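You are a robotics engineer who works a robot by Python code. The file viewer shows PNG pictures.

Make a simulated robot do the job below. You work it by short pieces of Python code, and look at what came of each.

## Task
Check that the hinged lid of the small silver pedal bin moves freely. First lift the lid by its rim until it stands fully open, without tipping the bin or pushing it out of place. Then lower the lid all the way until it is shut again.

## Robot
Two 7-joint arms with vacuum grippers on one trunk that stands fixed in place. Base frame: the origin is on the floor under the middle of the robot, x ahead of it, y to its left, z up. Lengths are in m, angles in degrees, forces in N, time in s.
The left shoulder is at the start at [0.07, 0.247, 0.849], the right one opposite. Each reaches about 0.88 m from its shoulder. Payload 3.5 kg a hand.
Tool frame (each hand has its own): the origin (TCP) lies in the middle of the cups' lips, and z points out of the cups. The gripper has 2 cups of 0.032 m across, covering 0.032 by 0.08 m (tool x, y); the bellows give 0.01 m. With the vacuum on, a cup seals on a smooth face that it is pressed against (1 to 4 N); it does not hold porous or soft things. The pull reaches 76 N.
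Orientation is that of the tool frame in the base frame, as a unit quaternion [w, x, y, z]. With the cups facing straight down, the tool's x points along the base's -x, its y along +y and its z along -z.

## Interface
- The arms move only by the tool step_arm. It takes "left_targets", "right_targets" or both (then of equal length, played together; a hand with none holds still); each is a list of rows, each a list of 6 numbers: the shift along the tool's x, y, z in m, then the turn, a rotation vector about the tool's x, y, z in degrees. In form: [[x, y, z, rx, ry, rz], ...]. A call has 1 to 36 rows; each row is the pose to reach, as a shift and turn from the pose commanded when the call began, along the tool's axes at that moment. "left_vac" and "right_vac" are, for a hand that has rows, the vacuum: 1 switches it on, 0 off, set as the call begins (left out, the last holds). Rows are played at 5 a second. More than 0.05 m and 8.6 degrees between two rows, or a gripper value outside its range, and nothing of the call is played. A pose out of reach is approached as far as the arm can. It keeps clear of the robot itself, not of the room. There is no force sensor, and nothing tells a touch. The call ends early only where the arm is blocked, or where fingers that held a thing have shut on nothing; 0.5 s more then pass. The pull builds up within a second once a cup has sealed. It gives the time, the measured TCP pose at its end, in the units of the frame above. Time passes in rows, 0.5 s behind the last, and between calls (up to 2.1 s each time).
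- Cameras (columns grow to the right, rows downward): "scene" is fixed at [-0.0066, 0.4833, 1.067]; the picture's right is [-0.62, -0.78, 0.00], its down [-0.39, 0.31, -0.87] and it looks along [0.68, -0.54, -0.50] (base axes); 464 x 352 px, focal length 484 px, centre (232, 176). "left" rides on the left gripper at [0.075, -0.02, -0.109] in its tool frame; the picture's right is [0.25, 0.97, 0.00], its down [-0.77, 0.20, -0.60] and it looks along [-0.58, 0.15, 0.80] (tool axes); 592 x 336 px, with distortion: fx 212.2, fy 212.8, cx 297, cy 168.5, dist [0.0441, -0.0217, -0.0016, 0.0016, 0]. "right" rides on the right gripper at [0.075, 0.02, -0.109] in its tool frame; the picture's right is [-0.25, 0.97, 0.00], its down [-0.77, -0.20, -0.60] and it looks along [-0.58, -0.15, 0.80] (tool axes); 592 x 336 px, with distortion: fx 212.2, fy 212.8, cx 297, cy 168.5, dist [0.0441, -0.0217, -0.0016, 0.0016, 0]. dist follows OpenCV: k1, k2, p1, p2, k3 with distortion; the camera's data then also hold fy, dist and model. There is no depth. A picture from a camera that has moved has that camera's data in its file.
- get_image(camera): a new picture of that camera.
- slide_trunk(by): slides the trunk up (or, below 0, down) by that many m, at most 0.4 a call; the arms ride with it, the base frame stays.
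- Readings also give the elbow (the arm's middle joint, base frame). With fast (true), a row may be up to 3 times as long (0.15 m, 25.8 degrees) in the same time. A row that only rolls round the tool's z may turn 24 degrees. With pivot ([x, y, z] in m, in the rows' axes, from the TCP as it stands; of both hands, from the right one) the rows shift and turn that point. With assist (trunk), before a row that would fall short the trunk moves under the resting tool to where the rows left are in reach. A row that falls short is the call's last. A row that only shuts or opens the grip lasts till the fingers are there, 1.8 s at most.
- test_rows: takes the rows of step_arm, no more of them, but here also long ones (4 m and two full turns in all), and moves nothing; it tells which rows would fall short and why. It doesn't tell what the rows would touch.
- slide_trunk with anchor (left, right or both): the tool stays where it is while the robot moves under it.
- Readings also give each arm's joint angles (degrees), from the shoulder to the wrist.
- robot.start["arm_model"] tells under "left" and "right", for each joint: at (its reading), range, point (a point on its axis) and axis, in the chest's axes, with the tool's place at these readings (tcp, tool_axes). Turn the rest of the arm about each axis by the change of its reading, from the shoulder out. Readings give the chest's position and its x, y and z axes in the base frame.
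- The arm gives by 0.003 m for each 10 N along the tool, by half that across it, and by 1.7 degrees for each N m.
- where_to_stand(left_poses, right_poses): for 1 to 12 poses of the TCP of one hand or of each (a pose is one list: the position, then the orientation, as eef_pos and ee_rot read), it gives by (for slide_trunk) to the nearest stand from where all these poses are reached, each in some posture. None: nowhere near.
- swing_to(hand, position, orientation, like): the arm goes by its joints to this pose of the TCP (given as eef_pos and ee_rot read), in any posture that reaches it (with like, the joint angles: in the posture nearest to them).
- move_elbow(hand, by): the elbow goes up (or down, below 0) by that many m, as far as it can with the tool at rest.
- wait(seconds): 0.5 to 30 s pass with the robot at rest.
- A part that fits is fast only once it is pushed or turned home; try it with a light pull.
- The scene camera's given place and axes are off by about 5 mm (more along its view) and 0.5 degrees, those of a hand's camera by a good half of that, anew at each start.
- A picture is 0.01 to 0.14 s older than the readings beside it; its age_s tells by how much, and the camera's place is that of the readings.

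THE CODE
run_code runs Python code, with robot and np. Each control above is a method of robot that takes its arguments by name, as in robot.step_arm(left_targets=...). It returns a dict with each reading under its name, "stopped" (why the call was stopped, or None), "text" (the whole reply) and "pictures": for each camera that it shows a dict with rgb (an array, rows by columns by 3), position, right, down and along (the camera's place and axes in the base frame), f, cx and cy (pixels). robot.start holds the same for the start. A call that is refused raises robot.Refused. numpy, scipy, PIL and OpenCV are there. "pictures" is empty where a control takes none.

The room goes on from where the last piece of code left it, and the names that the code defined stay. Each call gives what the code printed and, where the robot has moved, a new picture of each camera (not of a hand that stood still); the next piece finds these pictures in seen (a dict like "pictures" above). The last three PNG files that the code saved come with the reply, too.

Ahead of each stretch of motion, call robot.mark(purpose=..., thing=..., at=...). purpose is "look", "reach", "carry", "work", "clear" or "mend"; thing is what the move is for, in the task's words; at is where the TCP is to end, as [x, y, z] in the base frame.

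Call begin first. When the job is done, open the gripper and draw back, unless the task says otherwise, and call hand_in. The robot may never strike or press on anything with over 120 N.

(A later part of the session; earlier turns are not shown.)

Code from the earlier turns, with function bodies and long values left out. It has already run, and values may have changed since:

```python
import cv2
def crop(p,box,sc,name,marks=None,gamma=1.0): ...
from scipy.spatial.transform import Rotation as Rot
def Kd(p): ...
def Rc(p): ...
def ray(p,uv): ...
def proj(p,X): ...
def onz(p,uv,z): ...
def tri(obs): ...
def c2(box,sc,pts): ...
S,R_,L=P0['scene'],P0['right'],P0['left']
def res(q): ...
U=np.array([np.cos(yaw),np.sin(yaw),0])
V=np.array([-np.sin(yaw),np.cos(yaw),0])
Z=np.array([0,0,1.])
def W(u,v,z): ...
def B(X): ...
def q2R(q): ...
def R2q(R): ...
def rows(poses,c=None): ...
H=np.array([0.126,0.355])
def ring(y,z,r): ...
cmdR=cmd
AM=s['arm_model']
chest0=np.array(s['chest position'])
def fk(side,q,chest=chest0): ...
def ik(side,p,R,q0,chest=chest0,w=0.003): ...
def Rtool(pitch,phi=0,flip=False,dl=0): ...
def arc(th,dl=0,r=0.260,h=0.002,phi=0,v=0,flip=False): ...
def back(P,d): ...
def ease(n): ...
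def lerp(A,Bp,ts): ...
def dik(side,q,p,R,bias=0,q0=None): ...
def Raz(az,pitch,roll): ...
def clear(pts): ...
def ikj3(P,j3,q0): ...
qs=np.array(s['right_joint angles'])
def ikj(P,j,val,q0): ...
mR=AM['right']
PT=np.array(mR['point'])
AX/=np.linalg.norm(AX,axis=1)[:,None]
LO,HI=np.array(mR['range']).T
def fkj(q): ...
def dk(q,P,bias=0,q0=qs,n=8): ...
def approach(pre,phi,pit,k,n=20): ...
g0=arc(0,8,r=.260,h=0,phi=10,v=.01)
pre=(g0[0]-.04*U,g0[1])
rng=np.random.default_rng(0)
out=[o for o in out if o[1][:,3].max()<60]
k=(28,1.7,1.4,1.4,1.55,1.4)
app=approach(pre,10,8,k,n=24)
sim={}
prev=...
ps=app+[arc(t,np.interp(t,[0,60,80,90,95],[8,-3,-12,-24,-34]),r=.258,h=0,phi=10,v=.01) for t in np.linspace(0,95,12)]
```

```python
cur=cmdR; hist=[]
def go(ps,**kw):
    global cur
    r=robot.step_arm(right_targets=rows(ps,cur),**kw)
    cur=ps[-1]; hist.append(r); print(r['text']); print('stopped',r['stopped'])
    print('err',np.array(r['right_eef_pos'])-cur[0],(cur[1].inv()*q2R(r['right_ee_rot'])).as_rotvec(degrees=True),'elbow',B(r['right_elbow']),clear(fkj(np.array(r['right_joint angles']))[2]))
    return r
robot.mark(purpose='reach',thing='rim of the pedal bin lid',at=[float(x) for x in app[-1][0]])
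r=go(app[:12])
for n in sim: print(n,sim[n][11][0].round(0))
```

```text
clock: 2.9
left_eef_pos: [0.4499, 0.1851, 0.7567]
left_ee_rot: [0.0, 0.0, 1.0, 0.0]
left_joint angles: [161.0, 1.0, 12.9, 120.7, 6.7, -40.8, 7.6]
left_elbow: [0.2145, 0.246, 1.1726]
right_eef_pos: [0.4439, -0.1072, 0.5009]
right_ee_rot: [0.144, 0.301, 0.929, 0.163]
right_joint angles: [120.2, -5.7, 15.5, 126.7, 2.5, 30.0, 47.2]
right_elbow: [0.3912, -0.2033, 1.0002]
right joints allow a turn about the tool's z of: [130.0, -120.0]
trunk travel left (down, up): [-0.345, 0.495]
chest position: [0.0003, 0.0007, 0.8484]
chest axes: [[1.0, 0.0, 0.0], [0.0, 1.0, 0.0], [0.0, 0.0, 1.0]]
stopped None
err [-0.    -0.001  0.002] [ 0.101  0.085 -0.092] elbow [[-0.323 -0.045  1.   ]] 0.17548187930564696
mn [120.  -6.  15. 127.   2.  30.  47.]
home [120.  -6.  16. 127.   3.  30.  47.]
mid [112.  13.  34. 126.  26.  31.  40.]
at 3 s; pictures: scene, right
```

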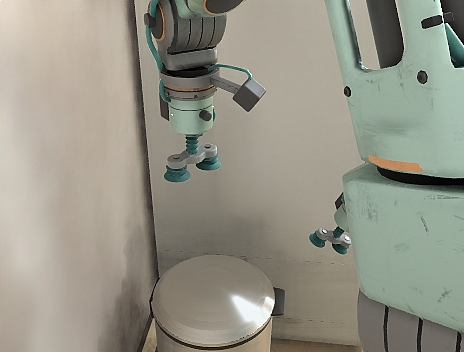

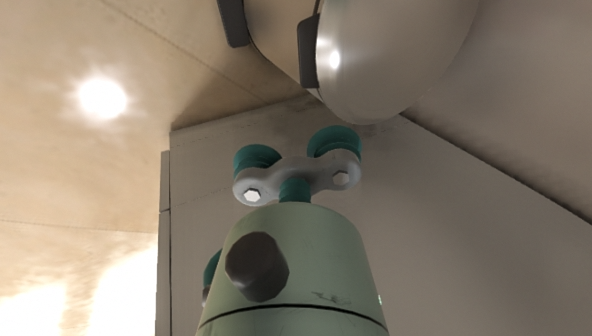

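```python
R1=seen['right'];S1=seen['scene']
print(R1['position'],R1['age_s'],cur[1].inv().apply(R1['position']-cur[0]))
tab=np.array([[0.4638,-0.0223,0.3568],[0.5105,-0.0699,0.3594]])
rim=np.array([W(.125*np.cos(a),.125*np.sin(a),.355) for a in np.linspace(0,2*np.pi,60)])
crop(R1,(280,0,490,135),7,'a.png',[(proj(R1,tab),(255,0,0)),(proj(R1,rim),(0,255,0))],gamma=.75)
crop(R1,(130,110,210,336),5,'b.png')
print('door corner',tri([(R_,(243,67)),(R1,(161,151))]),B(tri([(R_,(243,67)),(R1,(161,151))])[0]))
for p,uv in((R_,[(243,67),(13,333)]),(R1,[(161,151),(155,335)])):
    r=ray(p,np.array(uv)); c=B(p['position'])[0]
    print([c[0]+(-0.222-c[1])/(x@V)*(x@U) for x in r])
```

```text
[ 0.356 -0.068  0.593] 0.045 [ 0.076  0.021 -0.109]
door corner (array([ 0.466, -0.387,  0.075]), [array([-0.1, -0.2]), array([0.3, 0.1])]) [[-0.399 -0.228  0.075]]
[np.float64(-0.3970375370754604), np.float64(-0.40132496512241705)]
[np.float64(-0.39718619179549475), np.float64(-0.3990932420714921)]
at 3 s; pictures: a.png, b.png
```

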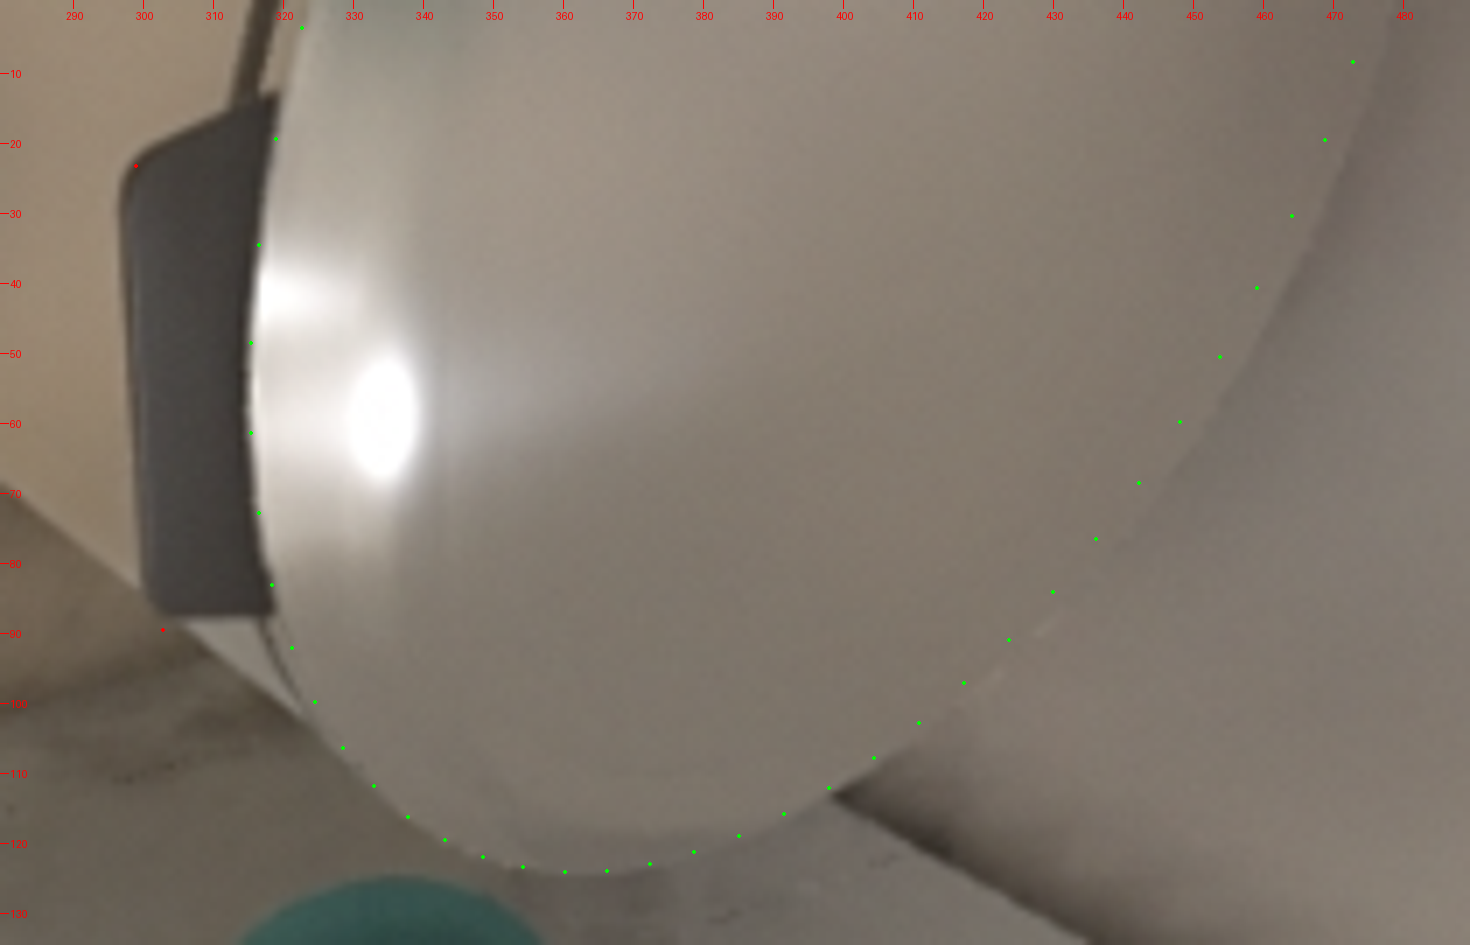

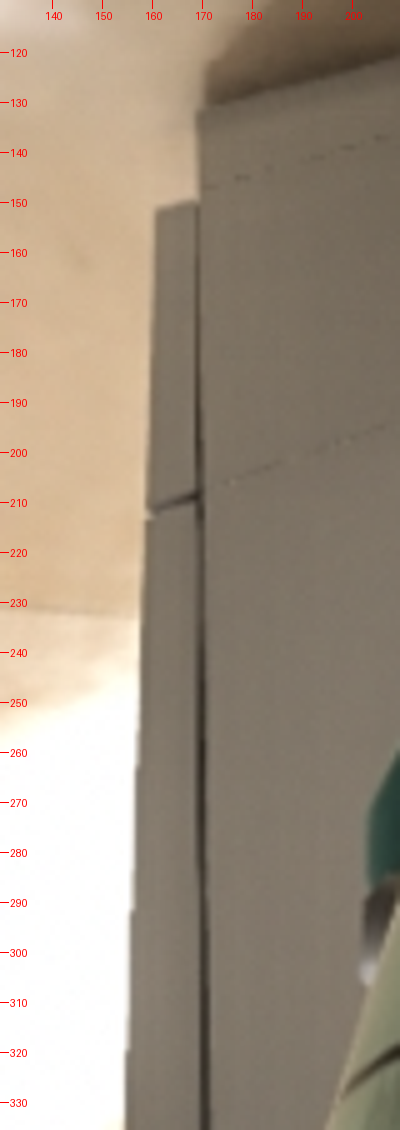

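```python
def clear(pts):
    X=np.r_[np.linspace(pts[1],pts[3],8),np.linspace(pts[3],pts[5],8)];b=B(X)
    return np.hypot(np.maximum(0,-0.399-b[:,0]),np.maximum(0,b[:,1]+0.225)).min()
def arc(th,dl=0,r=0.260,h=0.0,phi=0,v=0,roll=0):
    a=np.radians(th); return (W(H[0]-r*np.cos(a)+h*np.sin(a),v,H[1]+r*np.sin(a)+h*np.cos(a)),Rtool(th,phi,False,dl)*Rot.from_euler('z',roll,degrees=True))
qn=np.array(hist[-1]['right_joint angles'])
def rest_app(pre_new):
    old=app[-1];dp=pre_new[0]-old[0];dr=(old[1].inv()*pre_new[1]).as_rotvec()
    return [(P[0]+dp*t,P[1]*Rot.from_rotvec(dr*t)) for P,t in zip(app[12:],ease(12))]
def trial(d,ph,ro,dz=0,v=.01,show=False):
    kn=[0,35,60,90]
    f=lambda t:arc(t,np.interp(t,kn,d),r=.258,phi=np.interp(t,kn,ph),v=v,roll=np.interp(t,kn,ro))
    g=f(0);q=qn.copy();ca=[];Q=[]
    for P in rest_app((g[0]-.04*U-dz*Z,g[1])):
        q,pts=dk(q,P);ca.append(clear(pts))
    qq=q.copy();cl=[]
    for t in list(range(0,91,5))+list(range(85,-1,-5)):
        P=f(t);q,pts=dk(q,(P[0]-dz*Z,P[1]));cl.append(clear(pts));Q.append(q)
    Q=np.array(Q)
    print(d,ph,ro,dz,qq.round(0),'app %.3f up %.3f down %.3f'%(min(ca),min(cl[:19]),min(cl[19:])),Q[7].round(0),Q[18].round(0))
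    if show: print(np.c_[Q.round(0),cl])
trial([8,2,-3,-24],[10]*4,[0]*4)
trial([18,2,-3,-24],[10]*4,[0]*4)
trial([8,15,-3,-24],[10]*4,[0]*4)
trial([8,-15,-15,-24],[10]*4,[0]*4)
trial([8,2,-3,-24],[10,0,0,0],[0]*4)
trial([8,2,-3,-24],[0,15,15,10],[0]*4)
trial([8,2,-3,-24],[15,-10,0,0],[0]*4)
trial([8,2,-3,-24],[10]*4,[15,-15,0,0])
trial([8,2,-3,-24],[10]*4,[-15,15,0,0])
trial([8,2,-3,-24],[10]*4,[0]*4,dz=.08)
trial([18,2,-3,-24],[10]*4,[0]*4,dz=.08)
```

```text
[8, 2, -3, -24] [10, 10, 10, 10] [0, 0, 0, 0] 0 [ 53.  12.  22.  78. -84.  37. -25.] app 0.134 up 0.066 down 0.065 [ 89.  19.  50. 113.   4.  54.  20.] [ 99. -22.  63.  39.  56. -11.  23.]
[18, 2, -3, -24] [10, 10, 10, 10] [0, 0, 0, 0] 0 [ 64.  -2.  -2.  85. -84.  60. -11.] app 0.137 up 0.104 down 0.102 [100.   8.  35. 113.  -0.  54.  36.] [105. -23.  46.  46.  43. -21.  39.]
[8, 15, -3, -24] [10, 10, 10, 10] [0, 0, 0, 0] 0 [ 53.  12.  22.  78. -84.  37. -25.] app 0.134 up 0.067 down 0.066 [ 91.  16.  60. 110.  37.  43.  42.] [ 99. -22.  63.  39.  56. -11.  23.]
[8, -15, -15, -24] [10, 10, 10, 10] [0, 0, 0, 0] 0 [ 53.  12.  22.  78. -84.  37. -25.] app 0.134 up 0.073 down 0.071 [ 84.  13.  30. 109. -56.  55. -17.] [ 99. -22.  62.  39.  56. -12.  23.]
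[8, 2, -3, -24] [10, 0, 0, 0] [0, 0, 0, 0] 0 [ 53.  12.  22.  78. -84.  37. -25.] app 0.134 up 0.078 down 0.077 [ 99.  13.  33. 112. -13.  41.  23.] [106. -21.  41.  48.  30. -31.  48.]
[8, 2, -3, -24] [0, 15, 15, 10] [0, 0, 0, 0] 0 [ 57.  10.  13.  76. -84.  32. -17.] app 0.120 up 0.071 down 0.069 [ 87.  18.  54. 113.  12.  61.  24.] [ 95. -22.  74.  34.  62.  -3.  13.]
[8, 2, -3, -24] [15, -10, 0, 0] [0, 0, 0, 0] 0 [ 59. -23. -43.  90. -59. 109.  57.] app 0.139 up 0.064 down 0.068 [ 84. -23. -33. 131.  84. 108. 172.] [   6.  -21. -147.  112.    0.  100.  172.]
[8, 2, -3, -24] [10, 10, 10, 10] [15, -15, 0, 0] 0 [ 53.  12.  23.  78. -84.  37. -10.] app 0.129 up 0.079 down 0.077 [ 94.  15.  44. 113.   2.  54.  12.] [100. -23.  60.  40.  54. -13.  26.]
[8, 2, -3, -24] [10, 10, 10, 10] [-15, 15, 0, 0] 0 [ 53.  11.  21.  77. -84.  38. -39.] app 0.138 up 0.062 down 0.063 [ 85.  22.  56. 113.   6.  54.  29.] [ 98. -22.  65.  38.  58.  -9.  21.]
[8, 2, -3, -24] [10, 10, 10, 10] [0, 0, 0, 0] 0.08 [ 45.  -5. -12.  48. -82.  66.  10.] app 0.136 up 0.121 down 0.118 [ 90.   2.  27. 103. -13.  54.  30.] [ 94. -23.  44.  39.  42. -17.  36.]
[18, 2, -3, -24] [10, 10, 10, 10] [0, 0, 0, 0] 0.08 [ 55.  -9. -14.  66. -73.  69.  19.] app 0.141 up 0.132 down 0.128 [ 92.  -1.  24. 103. -13.  54.  35.] [ 96. -23.  40.  41.  39. -18.  39.]
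at 3 s; pictures: none, as the robot has not moved
```

```python
trial([15,2,-5,-24],[6,0,0,0],[0]*4,v=.005)
trial([15,2,-5,-24],[0,0,0,0],[0]*4,v=.005)
trial([15,2,-5,-24],[8,0,0,0],[0]*4,v=.008,show=True)
g=arc(0,15,r=.260,phi=8,v=.008);pre=(g[0]-.034*U+.004*Z,g[1]);ra=rest_app(pre)
ps=ra+[arc(t,np.interp(t,[0,35,60,80,90,95],[15,2,-5,-14,-24,-34]),r=.258,phi=np.interp(t,[0,35],[8,0]),v=.008) for t in list(np.linspace(0,95,13))+list(np.linspace(88,0,11))]
print(robot.test_rows(right_targets=rows(ps,cur))['text'][:200])
```

```text
[15, 2, -5, -24] [6, 0, 0, 0] [0, 0, 0, 0] 0 [ 62.   5.   5.  83. -84.  48. -14.] app 0.130 up 0.119 down 0.118 [106.   0.  19. 111. -24.  42.  34.] [110. -23.  27.  50.  13. -34.  63.]
[15, 2, -5, -24] [0, 0, 0, 0] [0, 0, 0, 0] 0 [ 64.   5.   3.  82. -84.  42. -11.] app 0.122 up 0.126 down 0.124 [107.  -3.  15. 111. -26.  42.  37.] [111. -23.  24.  51.   9. -34.  67.]
[15, 2, -5, -24] [8, 0, 0, 0] [0, 0, 0, 0] 0 [ 61.   5.   7.  83. -84.  49. -16.] app 0.133 up 0.115 down 0.114 [105.   2.  21. 111. -22.  42.  33.] [110. -23.  29.  50.  16. -34.  61.]
[[ 63.      3.     10.     80.    -78.     50.     -8.      0.152]
 [ 69.      3.     10.     88.    -75.     51.     -8.      0.138]
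 [ 76.      3.     10.     95.    -70.     52.     -6.      0.128]
 [ 82.      3.     11.    101.    -63.     52.     -1.      0.12 ]
 [ 88.      3.     12.    106.    -54.     51.      6.      0.116]
 [ 95.      3.     15.    109.    -43.     50.     15.      0.115]
 [100.      3.     18.    111.    -32.     46.     24.      0.119]
 [105.      2.     21.    111.    -22.     42.     33.      0.127]
 [110.      0.     24.    111.    -12.     37.     42.      0.141]
 [114.     -2.     26.    109.     -5.     31.     49.      0.156]
 [117.     -4.     28.    106.      1.     23.     55.      0.171]
 [119.     -6.     30.    102.      5.     15.     58.      0.185]
 [120.     -8.     32.     97.      8.      7.     61.      0.199]
 [120.    -10.     32.     92.      9.      1.     62.      0.209]
 [120.    -12.     33.     86.     11.     -5.     63.      0.219]
 [119.    -14.     33.     79.     12.    -12.     63.      0.23 ]
 [117.    -17.     33.     71.     13.    -18.     63.      0.233]
 [114.    -20.     31.     62.     15.    -25.     62.      0.233]
 [110.    -23.     29.     50.     16.    -34.     61.      0.224]
 [114.    -20.     32.     62.     15.    -25.     62.      0.233]
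 [117.    -17.     33.     71.     14.    -18.     62.      0.233]
 [118.    -14.     33.     79.     12.    -12.     63.      0.229]
 [120.    -12.     33.     86.     11.     -5.     62.      0.218]
 [120.    -10.     33.     92.     10.      1.     62.      0.208]
 [120.     -8.     32.     97.      8.      7.     61.      0.198]
 [119.     -6.     30.    102.      5.     15.     58.      0.184]
 [117.     -3.     29.    106.      1.     23.     54.      0.17 ]
 [114.     -1.     27.    109.     -4.     31.     49.      0.154]
 [110.      1.     24.    111.    -12.     37.     42.      0.139]
 [105.      2.     21.    112.    -22.     42.     32.      0.125]
 [100.      3.     18.    111.    -31.     46.     24.      0.117]
 [ 94.      4.     15.    109.    -43.     49.     14.      0.114]
 [ 88.      3.     13.    106.    -54.     51.      6.      0.115]
 [ 82.      3.     11.    101.    -63.     52.     -1.      0.119]
 [ 76.      3.     10.     95.    -70.     51.     -6.      0.127]
 [ 69.      3.     10.     88.    -75.     51.     -8.      0.137]
 [ 63.      3.     11.     80.    -77.     50.     -8.      0.151]]
every row is in reach
at 3 s; pictures: scene
```

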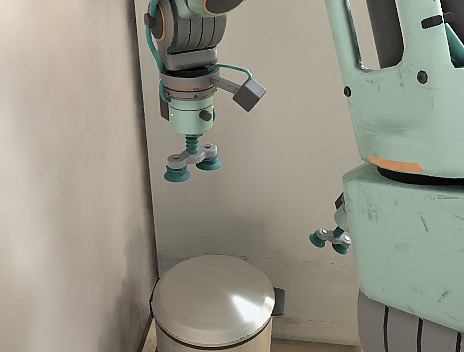

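```python
trial([13,2,-5,-24],[0,0,0,0],[0]*4,v=.008)
pre=(W(-.166,.008,.358),Rtool(0,0,False,13));ra=rest_app(pre)
print(B(np.array([p for p,_ in ra])).T)
r=go(ra)
```

```text
[13, 2, -5, -24] [0, 0, 0, 0] [0, 0, 0, 0] 0 [ 62.   6.   6.  80. -84.  40. -13.] app 0.122 up 0.118 down 0.116 [107.  -1.  18. 111. -24.  42.  35.] [110. -23.  27.  51.  13. -34.  64.]
[[-0.21  -0.203 -0.197 -0.191 -0.185 -0.181 -0.176 -0.173 -0.17  -0.168 -0.167 -0.166]
 [-0.009 -0.006 -0.003 -0.001  0.002  0.003  0.005  0.006  0.007  0.008  0.008  0.008]
 [ 0.474  0.452  0.432  0.414  0.399  0.387  0.377  0.369  0.364  0.361  0.359  0.358]]
clock: 5.7
left_eef_pos: [0.45, 0.1851, 0.7567]
left_ee_rot: [0.0, 0.0, 1.0, 0.0]
left_joint angles: [161.0, 1.0, 12.9, 120.7, 6.7, -40.8, 7.6]
left_elbow: [0.2145, 0.246, 1.1726]
right_eef_pos: [0.4654, -0.0549, 0.3598]
right_ee_rot: [0.241, 0.302, 0.722, 0.573]
right_joint angles: [61.9, 9.9, 12.2, 81.8, -80.9, 35.4, -14.9]
right_elbow: [0.3657, -0.3024, 0.655]
right joints allow a turn about the tool's z of: [210.0, -160.0]
trunk travel left (down, up): [-0.345, 0.495]
chest position: [0.0004, 0.0006, 0.8485]
chest axes: [[1.0, 0.0, -0.0002], [0.0, 1.0, 0.0001], [0.0002, -0.0001, 1.0]]
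stopped None
err [-0.001  0.     0.002] [ 0.081 -0.107 -0.088] elbow [[-0.411 -0.097  0.655]] 0.12775973909666427
at 6 s; pictures: scene, right
```

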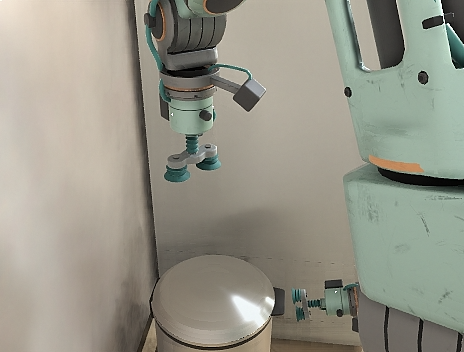

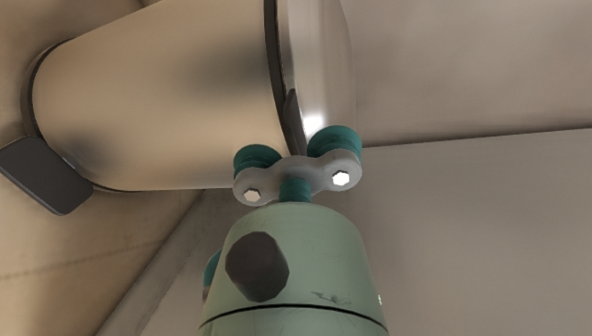

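```python
R2=seen['right'];S2=seen['scene'];L2=robot.get_image(camera='left')['pictures']['left']
def meas(r=None):
    r=r or hist[-1];return np.array(r['right_eef_pos']),q2R(r['right_ee_rot'])
def tabpts(z,u0=-.145):
    return np.array([W(u0,v,z) for v in np.linspace(-.033,.033,14)]+[W(u,.033,z) for u in np.linspace(u0,-.121,7)])
def cups(P): return P[0]+P[1].apply(np.r_[ring(.024,0,.016),ring(-.024,0,.016)])
crop(R2,(225,60,370,190),8,'a.png',[(proj(R2,tabpts(.358)),(255,0,0)),(proj(R2,tabpts(.352)),(0,255,0))],gamma=.7)
crop(S2,(255,270,345,335),14,'b.png',[(proj(S2,tabpts(.358)),(255,0,0)),(proj(S2,cups(meas())),(255,255,0))],gamma=.8)
crop(L2,(140,0,230,70),14,'c.png',[(proj(L2,tabpts(.358)),(255,0,0)),(proj(L2,cups(meas())),(255,255,0))],gamma=.8)
print(B(R2['position']),B(meas()[0]))
```

```text
[[-0.267  0.084  0.404]] [[-0.166  0.009  0.36 ]]
at 6 s; pictures: a.png, b.png, c.png
```

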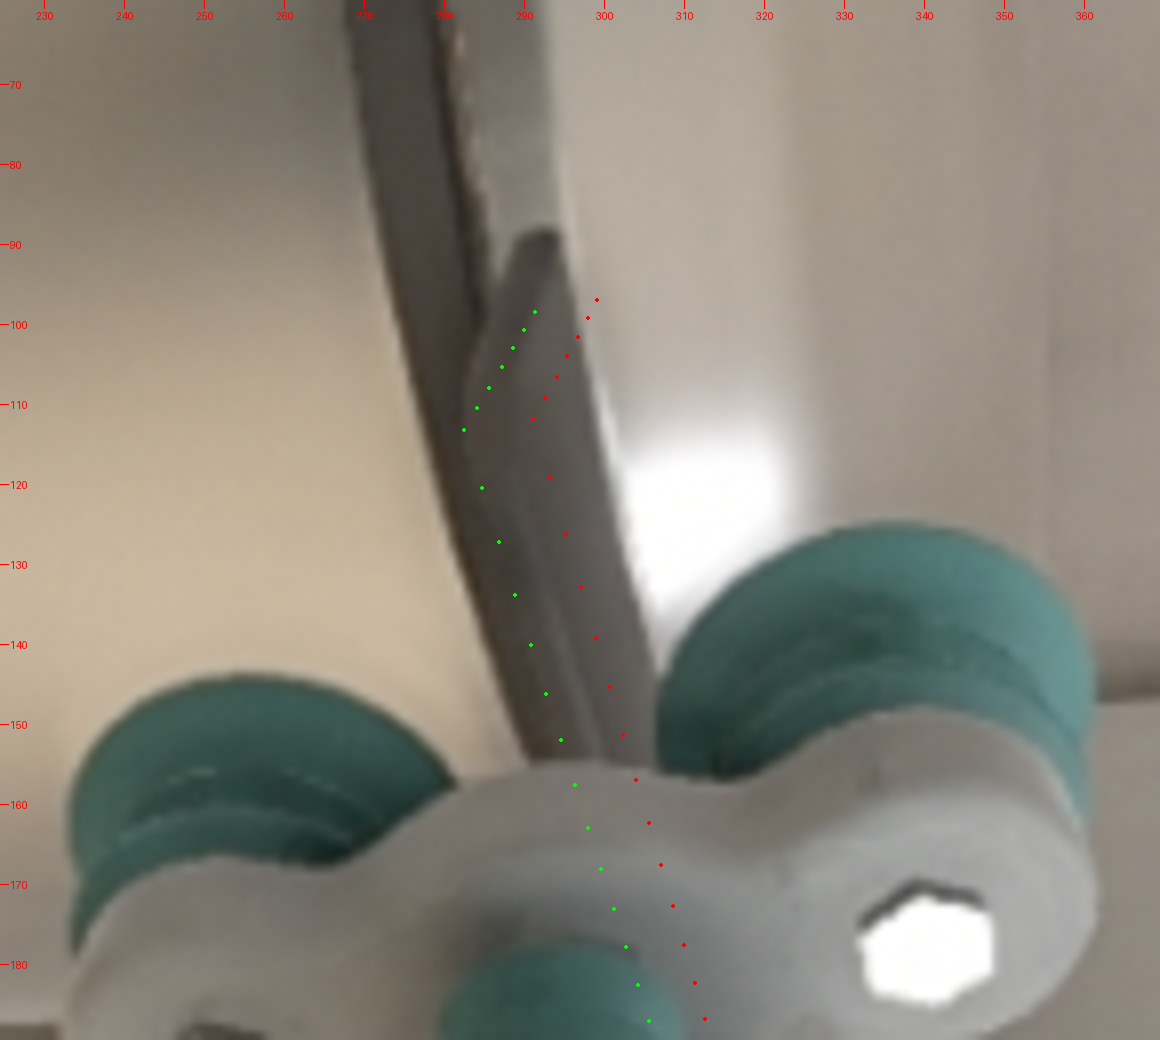

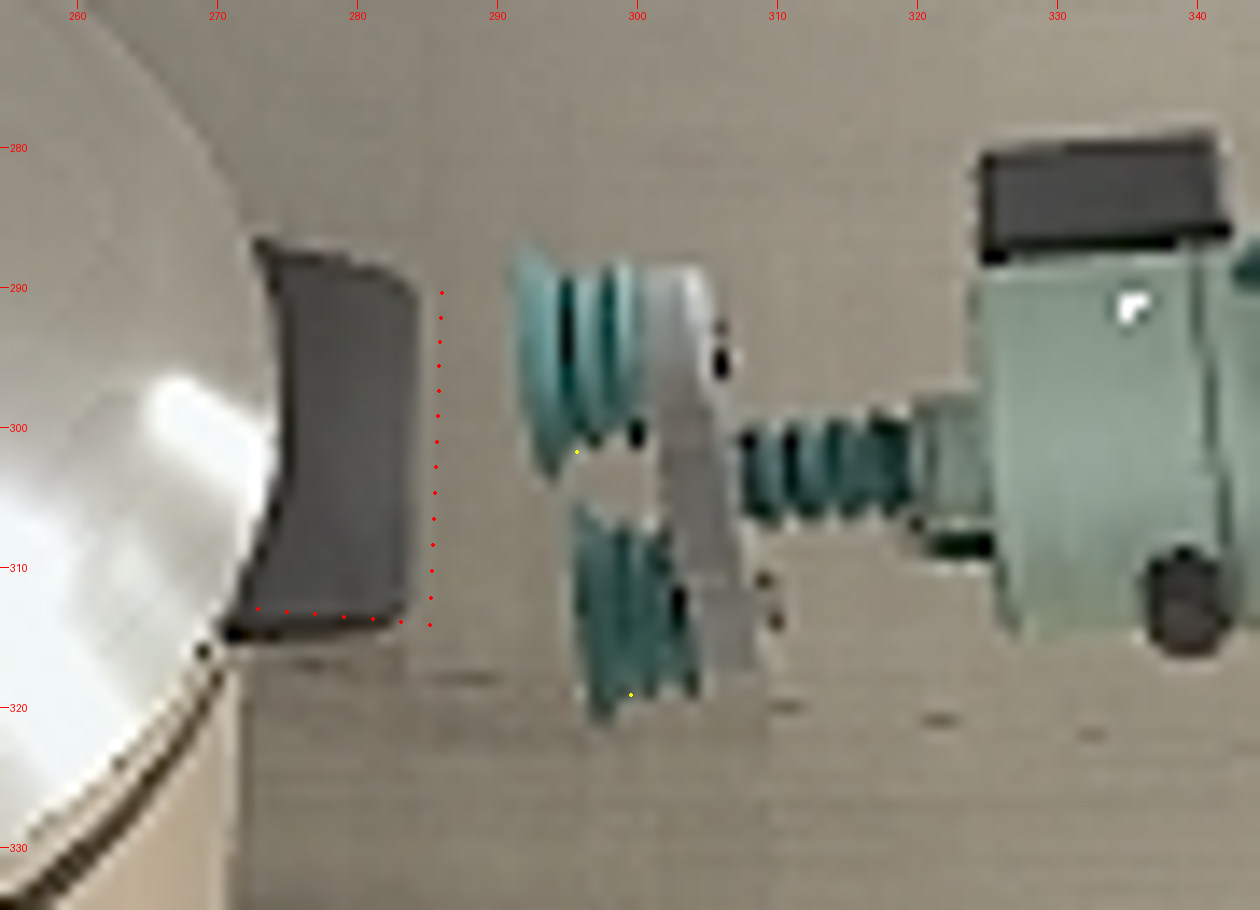

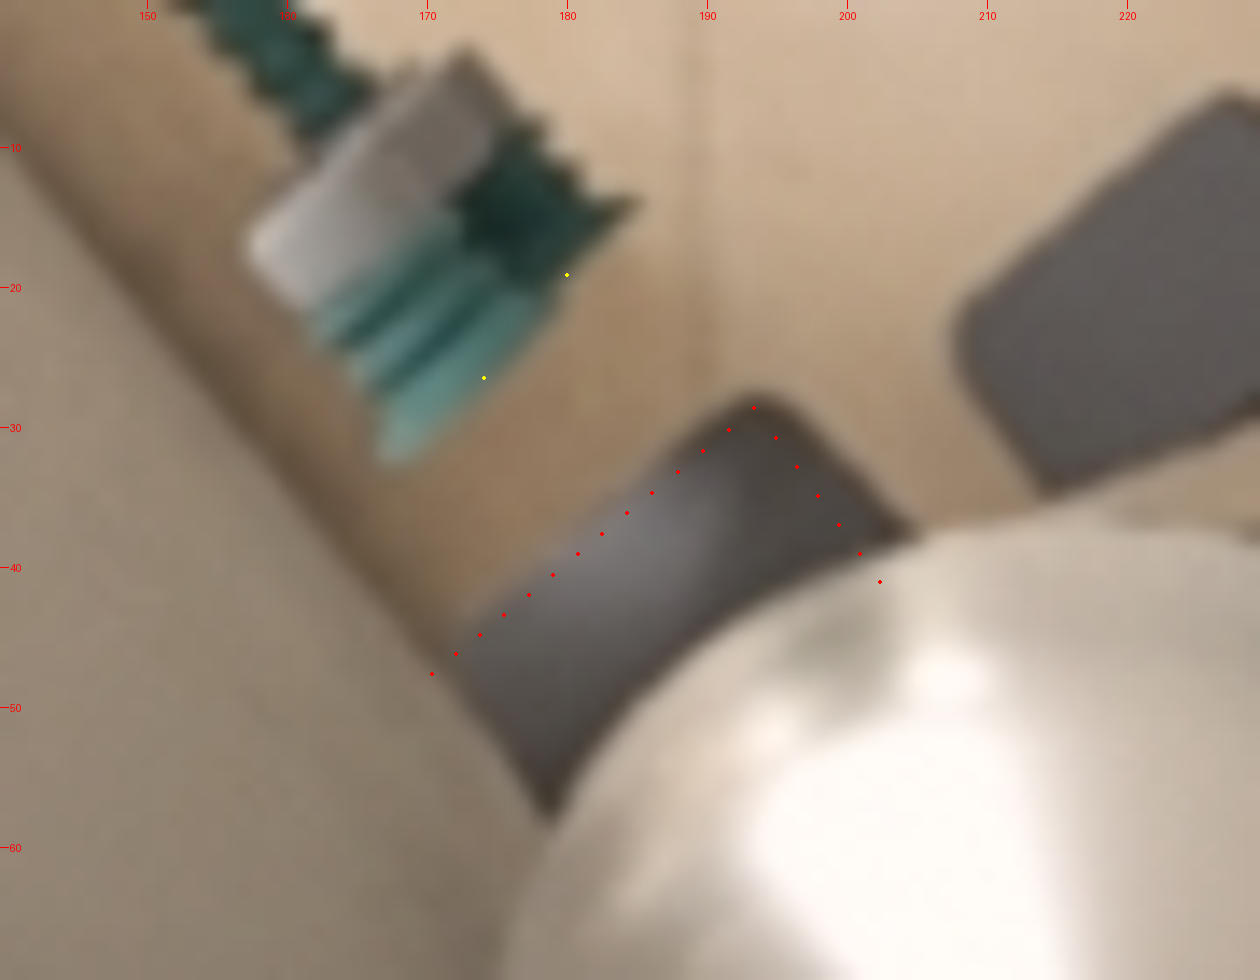

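```python
def ring(y,z,r):
    t=np.linspace(0,2*np.pi,40);return np.c_[r*np.cos(t),y+r*np.sin(t),z+0*t]
cur=(cur[0]+np.array([-.0004,0,.0018]),cur[1])
Rg=Rtool(0,0,False,13)
ps=[(W(u,.008,z),Rg) for u,z in((-.161,.3565),(-.154,.354),(-.147,.353),(-.142,.353),(-.139,.353))]
robot.mark(purpose='reach',thing='rim of the pedal bin lid',at=[float(x) for x in ps[-1][0]])
r=go(ps,right_vac=0)
def look(tag=''):
    Pm=meas();out={c:robot.get_image(camera=c)['pictures'][c] for c in('scene','right','left')}
    crop(out['right'],(205,40,390,200),7,'a.png',gamma=.7)
    for c,n,w in(('scene','b.png',45),('left','c.png',45)):
        u,v=proj(out[c],Pm[0])[0].round().astype(int)
        crop(out[c],(u-w,v-35,u+w,v+35),13,n,[(proj(out[c],cups(Pm)),(255,255,0))],gamma=.8)
    print('tcp',B(Pm[0]));return out
K3=look()
```

```text
clock: 7.0
left_eef_pos: [0.4499, 0.1851, 0.7567]
left_ee_rot: [0.0, 0.0, 1.0, 0.0]
left_joint angles: [161.0, 1.0, 12.9, 120.7, 6.7, -40.7, 7.6]
left_elbow: [0.2145, 0.246, 1.1726]
right_eef_pos: [0.4852, -0.0379, 0.3528]
right_ee_rot: [0.24, 0.302, 0.723, 0.573]
right_joint angles: [60.1, 12.2, 21.4, 78.3, -71.7, 30.7, -13.1]
right_elbow: [0.3611, -0.313, 0.6466]
right joints allow a turn about the tool's z of: [250.0, -170.0]
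trunk travel left (down, up): [-0.345, 0.495]
chest position: [0.0003, 0.0007, 0.8486]
chest axes: [[1.0, -0.0001, 0.0], [0.0001, 1.0, 0.0], [0.0, 0.0, 1.0]]
stopped None
err [-0.    -0.002 -0.   ] [ 0.181  0.003 -0.057] elbow [[-0.422 -0.102  0.647]] 0.12720683623874274
tcp [[-0.14   0.007  0.353]]
at 7 s; pictures: scene, right, a.png, b.png, c.png
```

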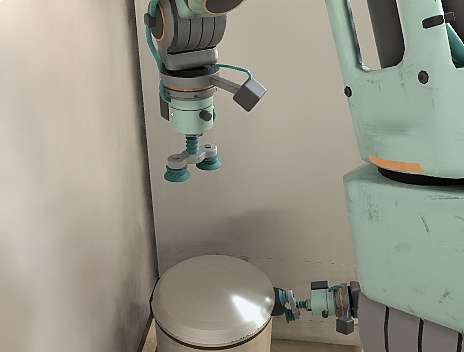

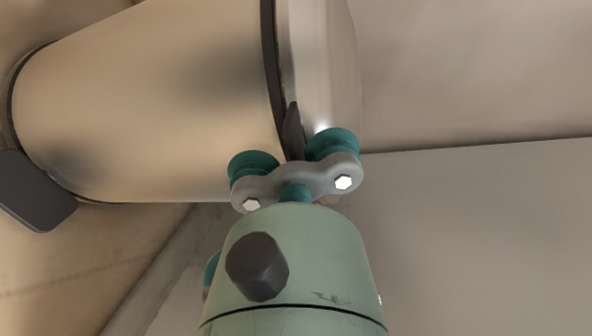

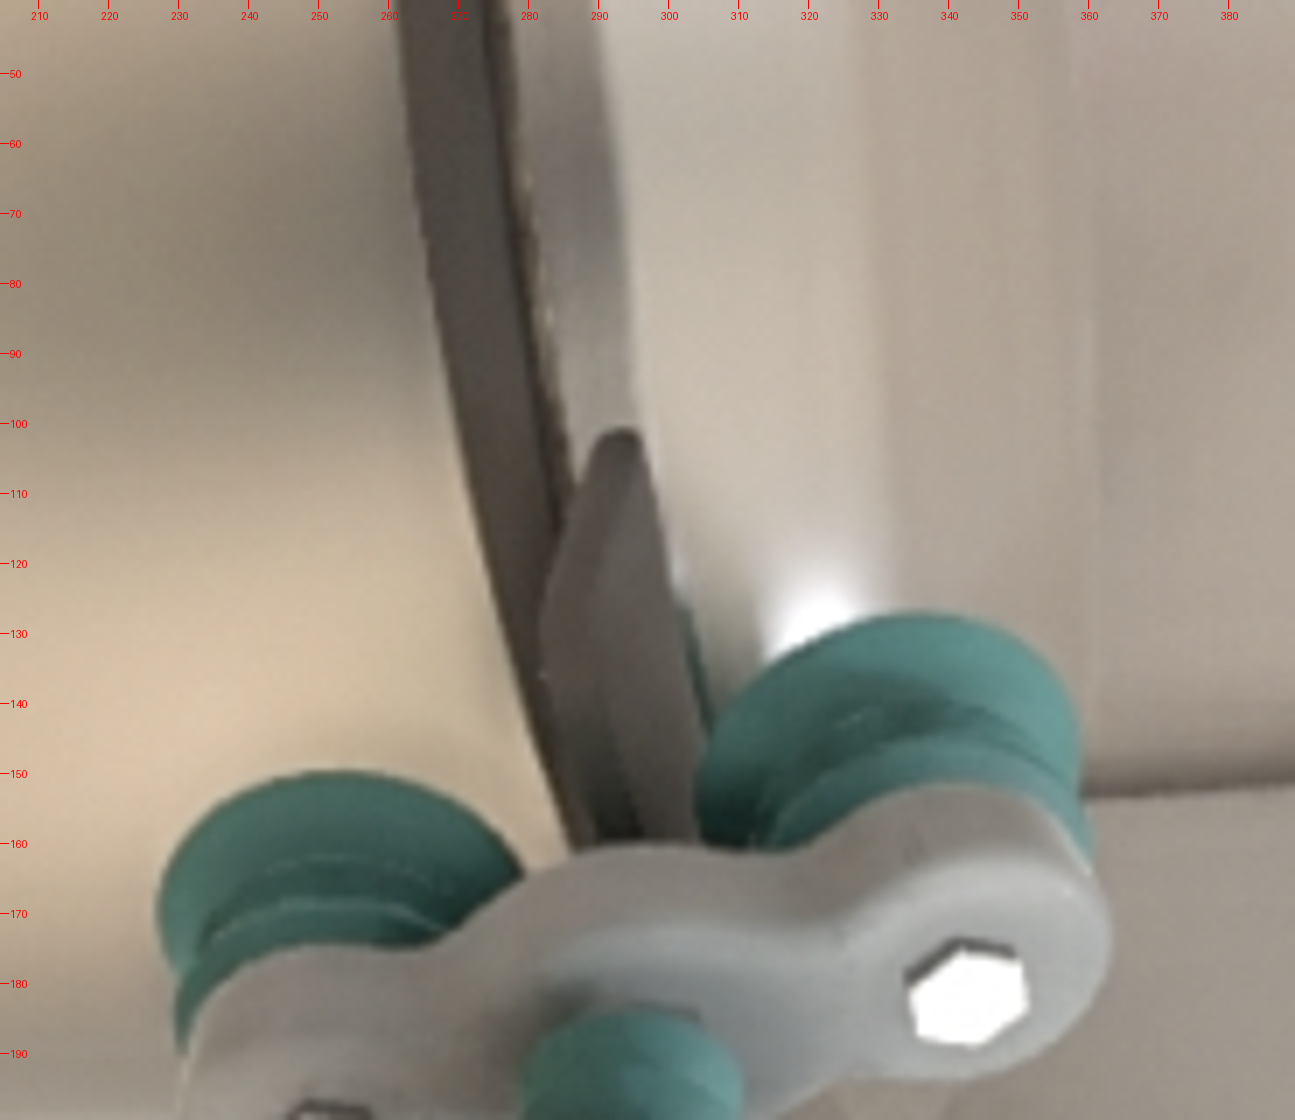

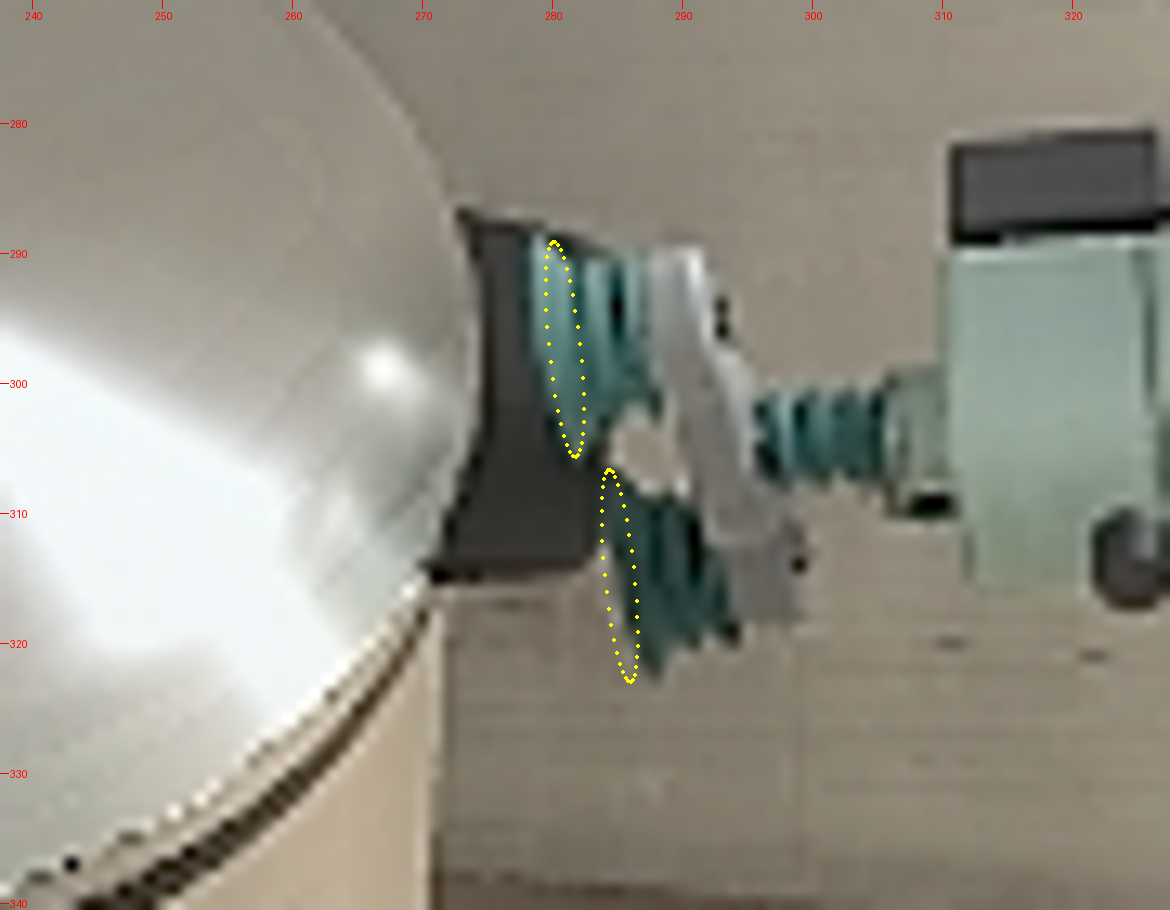

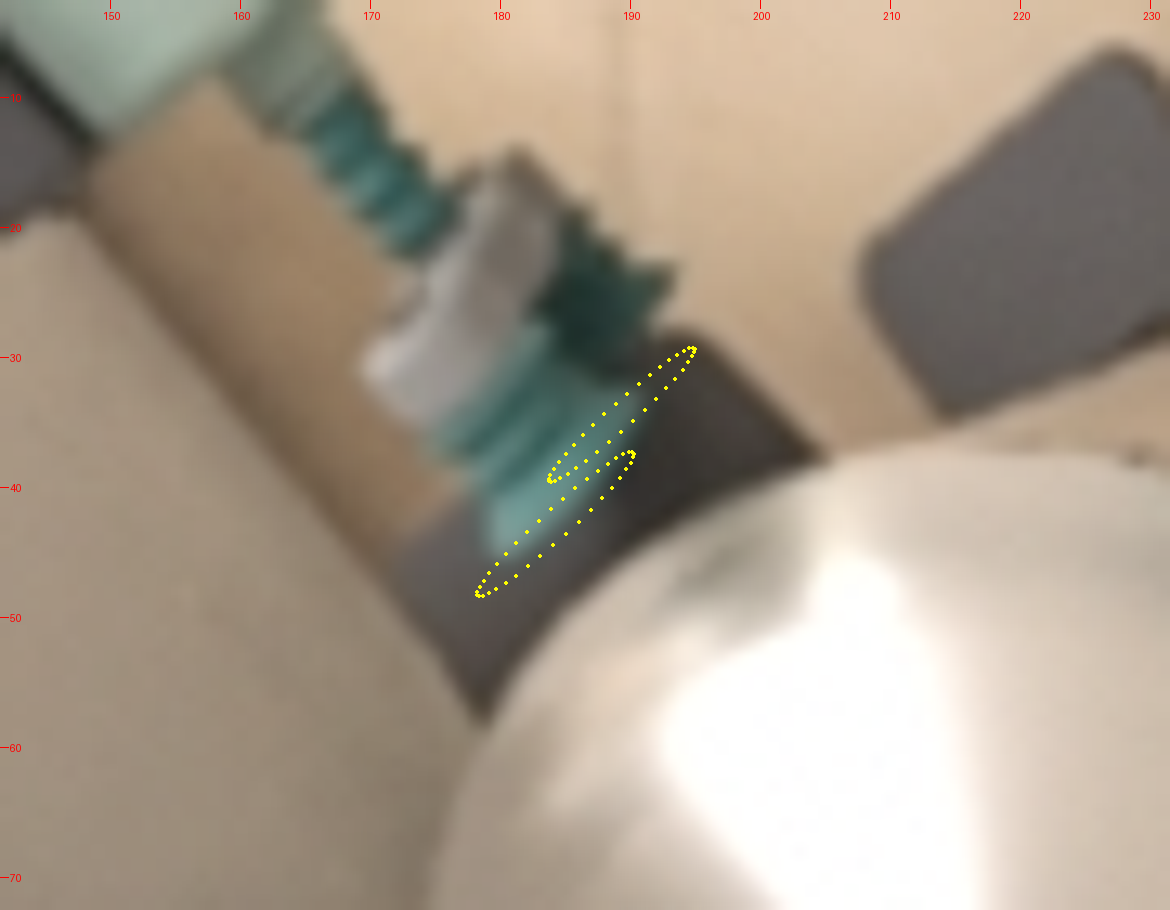

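```python
R3=K3['right']
crop(R2,(220,115,370,220),9,'a.png',gamma=.8)
crop(R3,(220,115,370,220),9,'b.png',gamma=.8)
a=R3['rgb'].astype(float); q=dict(R3);q['rgb']=np.clip((a-20)*4,0,255).astype(np.uint8)
crop(q,(260,85,325,170),14,'c.png',[(proj(R3,tabpts(.356)),(255,0,0)),(proj(R3,tabpts(.352)),(0,255,0))])
```

```text
at 7 s; pictures: a.png, b.png, c.png
```

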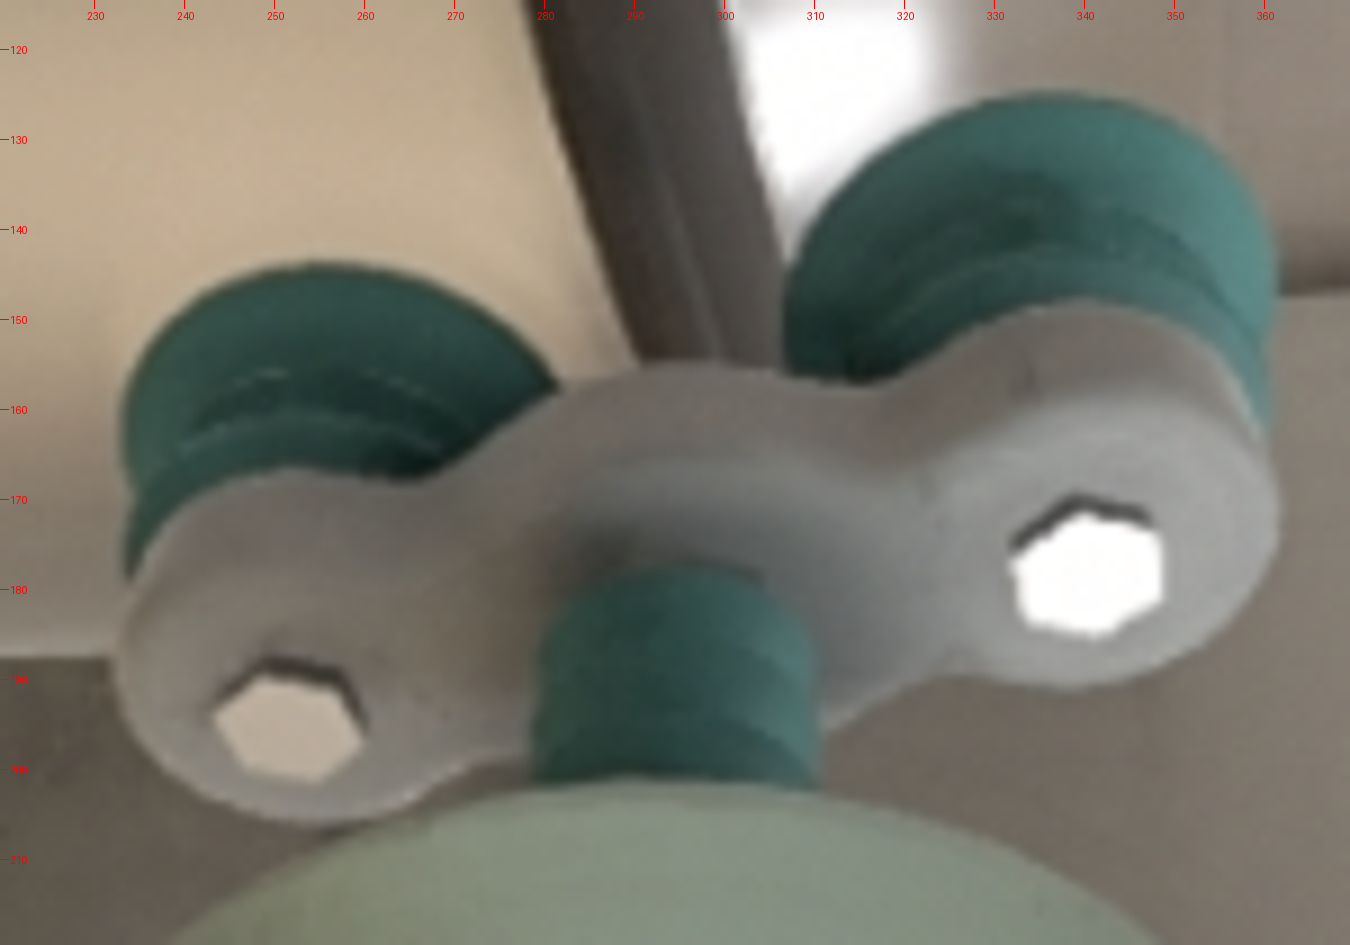

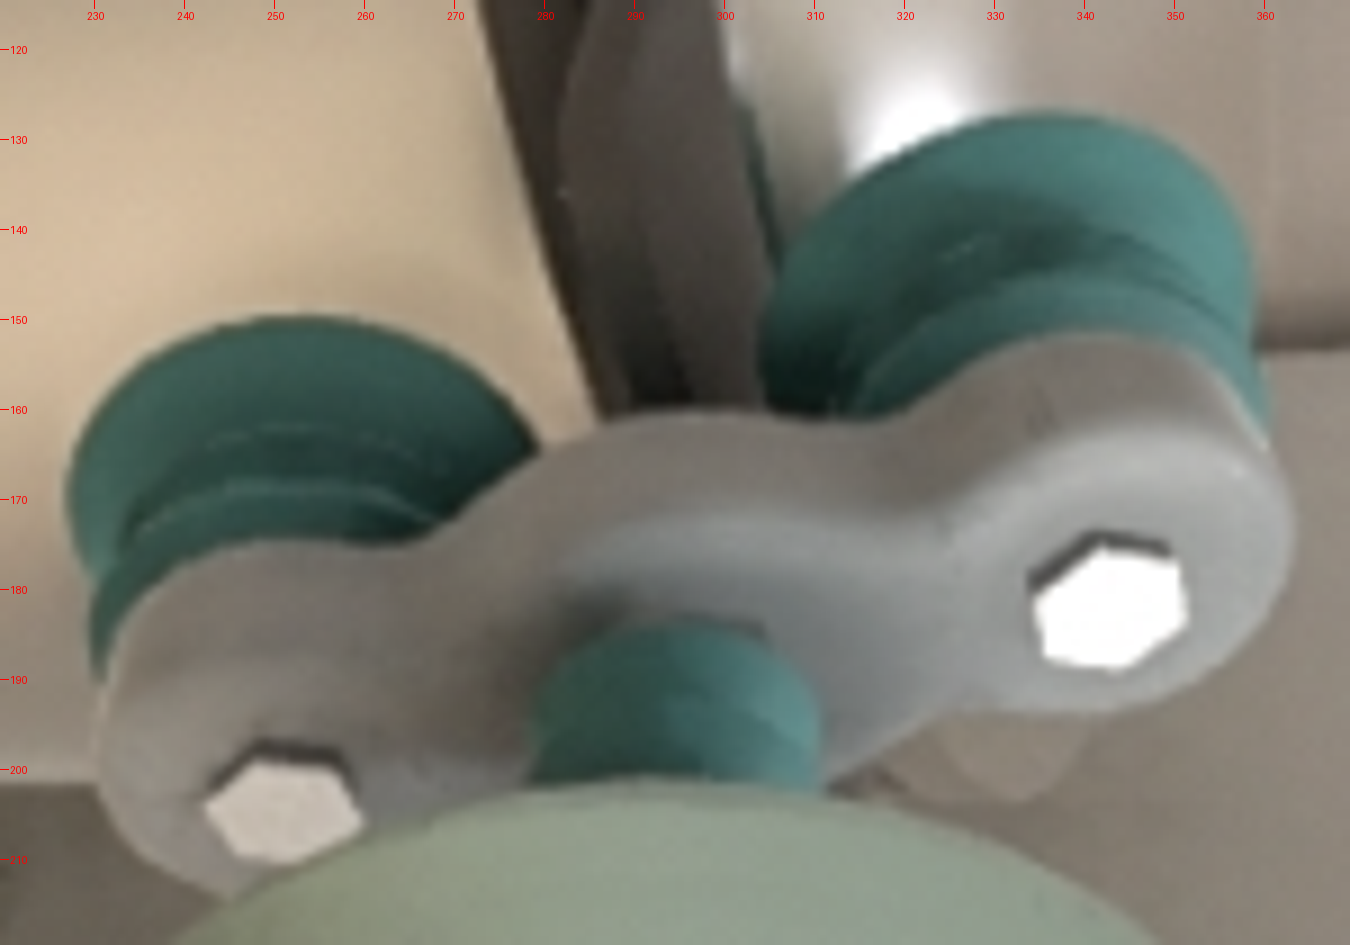

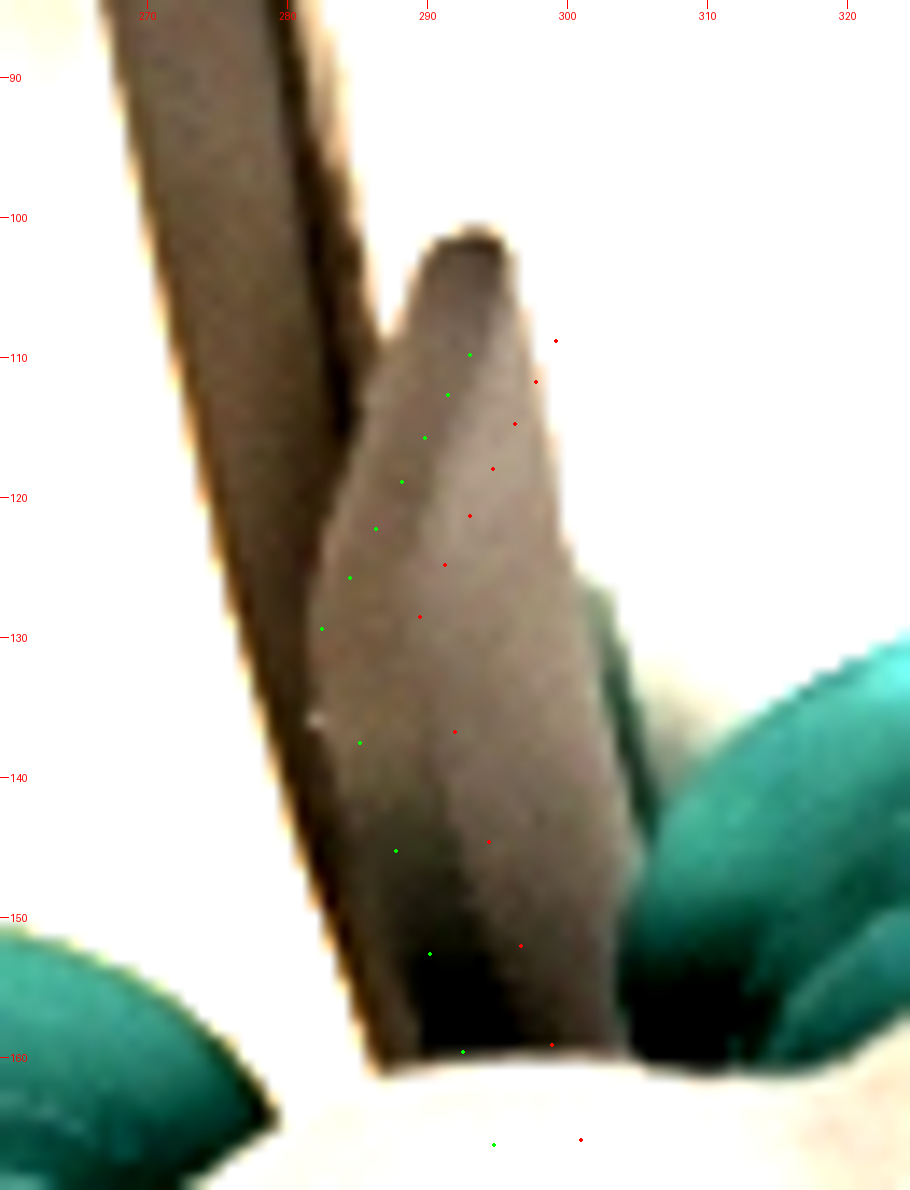

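```python
H=np.array([0.125,0.353])
def under(th,pitch,r=0.255,h=-0.0015,v=.004,yc=.04):
    a=np.radians(th);R=Rtool(pitch)
    c=W(H[0]-r*np.cos(a)+h*np.sin(a),v,H[1]+r*np.sin(a)+h*np.cos(a))
    return (c-R.apply([0,yc,0]),R)
dip=[(W(u,v,z),Rg) for u,v,z in((-.147,.008,.352),(-.155,.007,.343),(-.160,.006,.328),(-.160,.005,.313),(-.154,.004,.304),(-.146,.004,.303),(-.141,.004,.304),(-.139,.004,.305))]
for pk in ([13,18,20,10,0],[13,16,13,5,0],[13,20,28,25,10]):
    q=np.array(hist[-1]['right_joint angles'])
    for P in dip:q,pts=dk(q,P)
    print(pk,q.round(0))
    up=[under(t,np.interp(t,[0,20,40,70,95],pk)) for t in range(0,101,5)]
    for i,P in enumerate(up):
        q,pts=dk(q,P)
        if i%3==0:print(i*5,q.round(0),clear(pts).round(3),B(P[0]))
    print(robot.test_rows(right_targets=rows(dip+up,cur))['text'][:200])
```

```text
[13, 18, 20, 10, 0] [ 53.  11.  23.  64. -69.  27.  -6.]
0 [ 54.  11.  22.  67. -70.  28.  -8.] 0.15 [[-0.139  0.004  0.313]]
15 [ 67.  13.  21.  88. -67.  34. -13.] 0.106 [[-0.133  0.004  0.379]]
30 [ 78.  14.  22. 100. -61.  38. -11.] 0.086 [[-0.11   0.004  0.441]]
45 [ 86.  12.  26. 103. -52.  41.  -4.] 0.085 [[-0.069  0.004  0.494]]
60 [ 89.   9.  31.  97. -48.  40.   2.] 0.097 [[-0.013  0.004  0.534]]
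75 [ 88.   4.  36.  85. -43.  38.   8.] 0.118 [[0.052 0.004 0.559]]
90 [ 82.  -3.  39.  66. -41.  32.  14.] 0.156 [[0.122 0.004 0.568]]
every row is in reach
[13, 16, 13, 5, 0] [ 53.  11.  23.  64. -69.  27.  -6.]
0 [ 54.  11.  22.  67. -70.  28.  -8.] 0.15 [[-0.139  0.004  0.313]]
15 [ 66.  13.  21.  86. -69.  33. -14.] 0.109 [[-0.132  0.004  0.379]]
30 [ 75.  13.  23.  96. -67.  36. -15.] 0.092 [[-0.107  0.004  0.44 ]]
45 [ 81.  12.  26.  98. -62.  38. -11.] 0.091 [[-0.064  0.004  0.493]]
60 [ 84.   9.  31.  93. -57.  39.  -4.] 0.101 [[-0.009  0.004  0.533]]
75 [ 84.   4.  36.  82. -49.  37.   4.] 0.122 [[0.055 0.004 0.559]]
90 [ 81.  -3.  40.  65. -42.  31.  12.] 0.157 [[0.123 0.004 0.568]]
every row is in reach
[13, 20, 28, 25, 10] [ 53.  11.  23.  64. -69.  27.  -6.]
0 [ 54.  11.  22.  67. -70.  28.  -8.] 0.15 [[-0.139  0.004  0.313]]
15 [ 68.  14.  21.  89. -66.  34. -13.] 0.103 [[-0.134  0.004  0.38 ]]
30 [ 82.  14.  23. 103. -53.  40.  -6.] 0.082 [[-0.113  0.004  0.443]]
45 [ 94.  12.  28. 108. -34.  42.   9.] 0.083 [[-0.075  0.004  0.497]]
60 [ 98.   9.  34. 103. -23.  40.  19.] 0.096 [[-0.021  0.004  0.537]]
75 [ 97.   5.  38.  93. -19.  36.  24.] 0.116 [[0.043 0.004 0.562]]
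90 [ 90.  -2.  39.  75. -26.  32.  24.] 0.147 [[0.115 0.004 0.569]]
every row is in reach
at 7 s; pictures: scene
```

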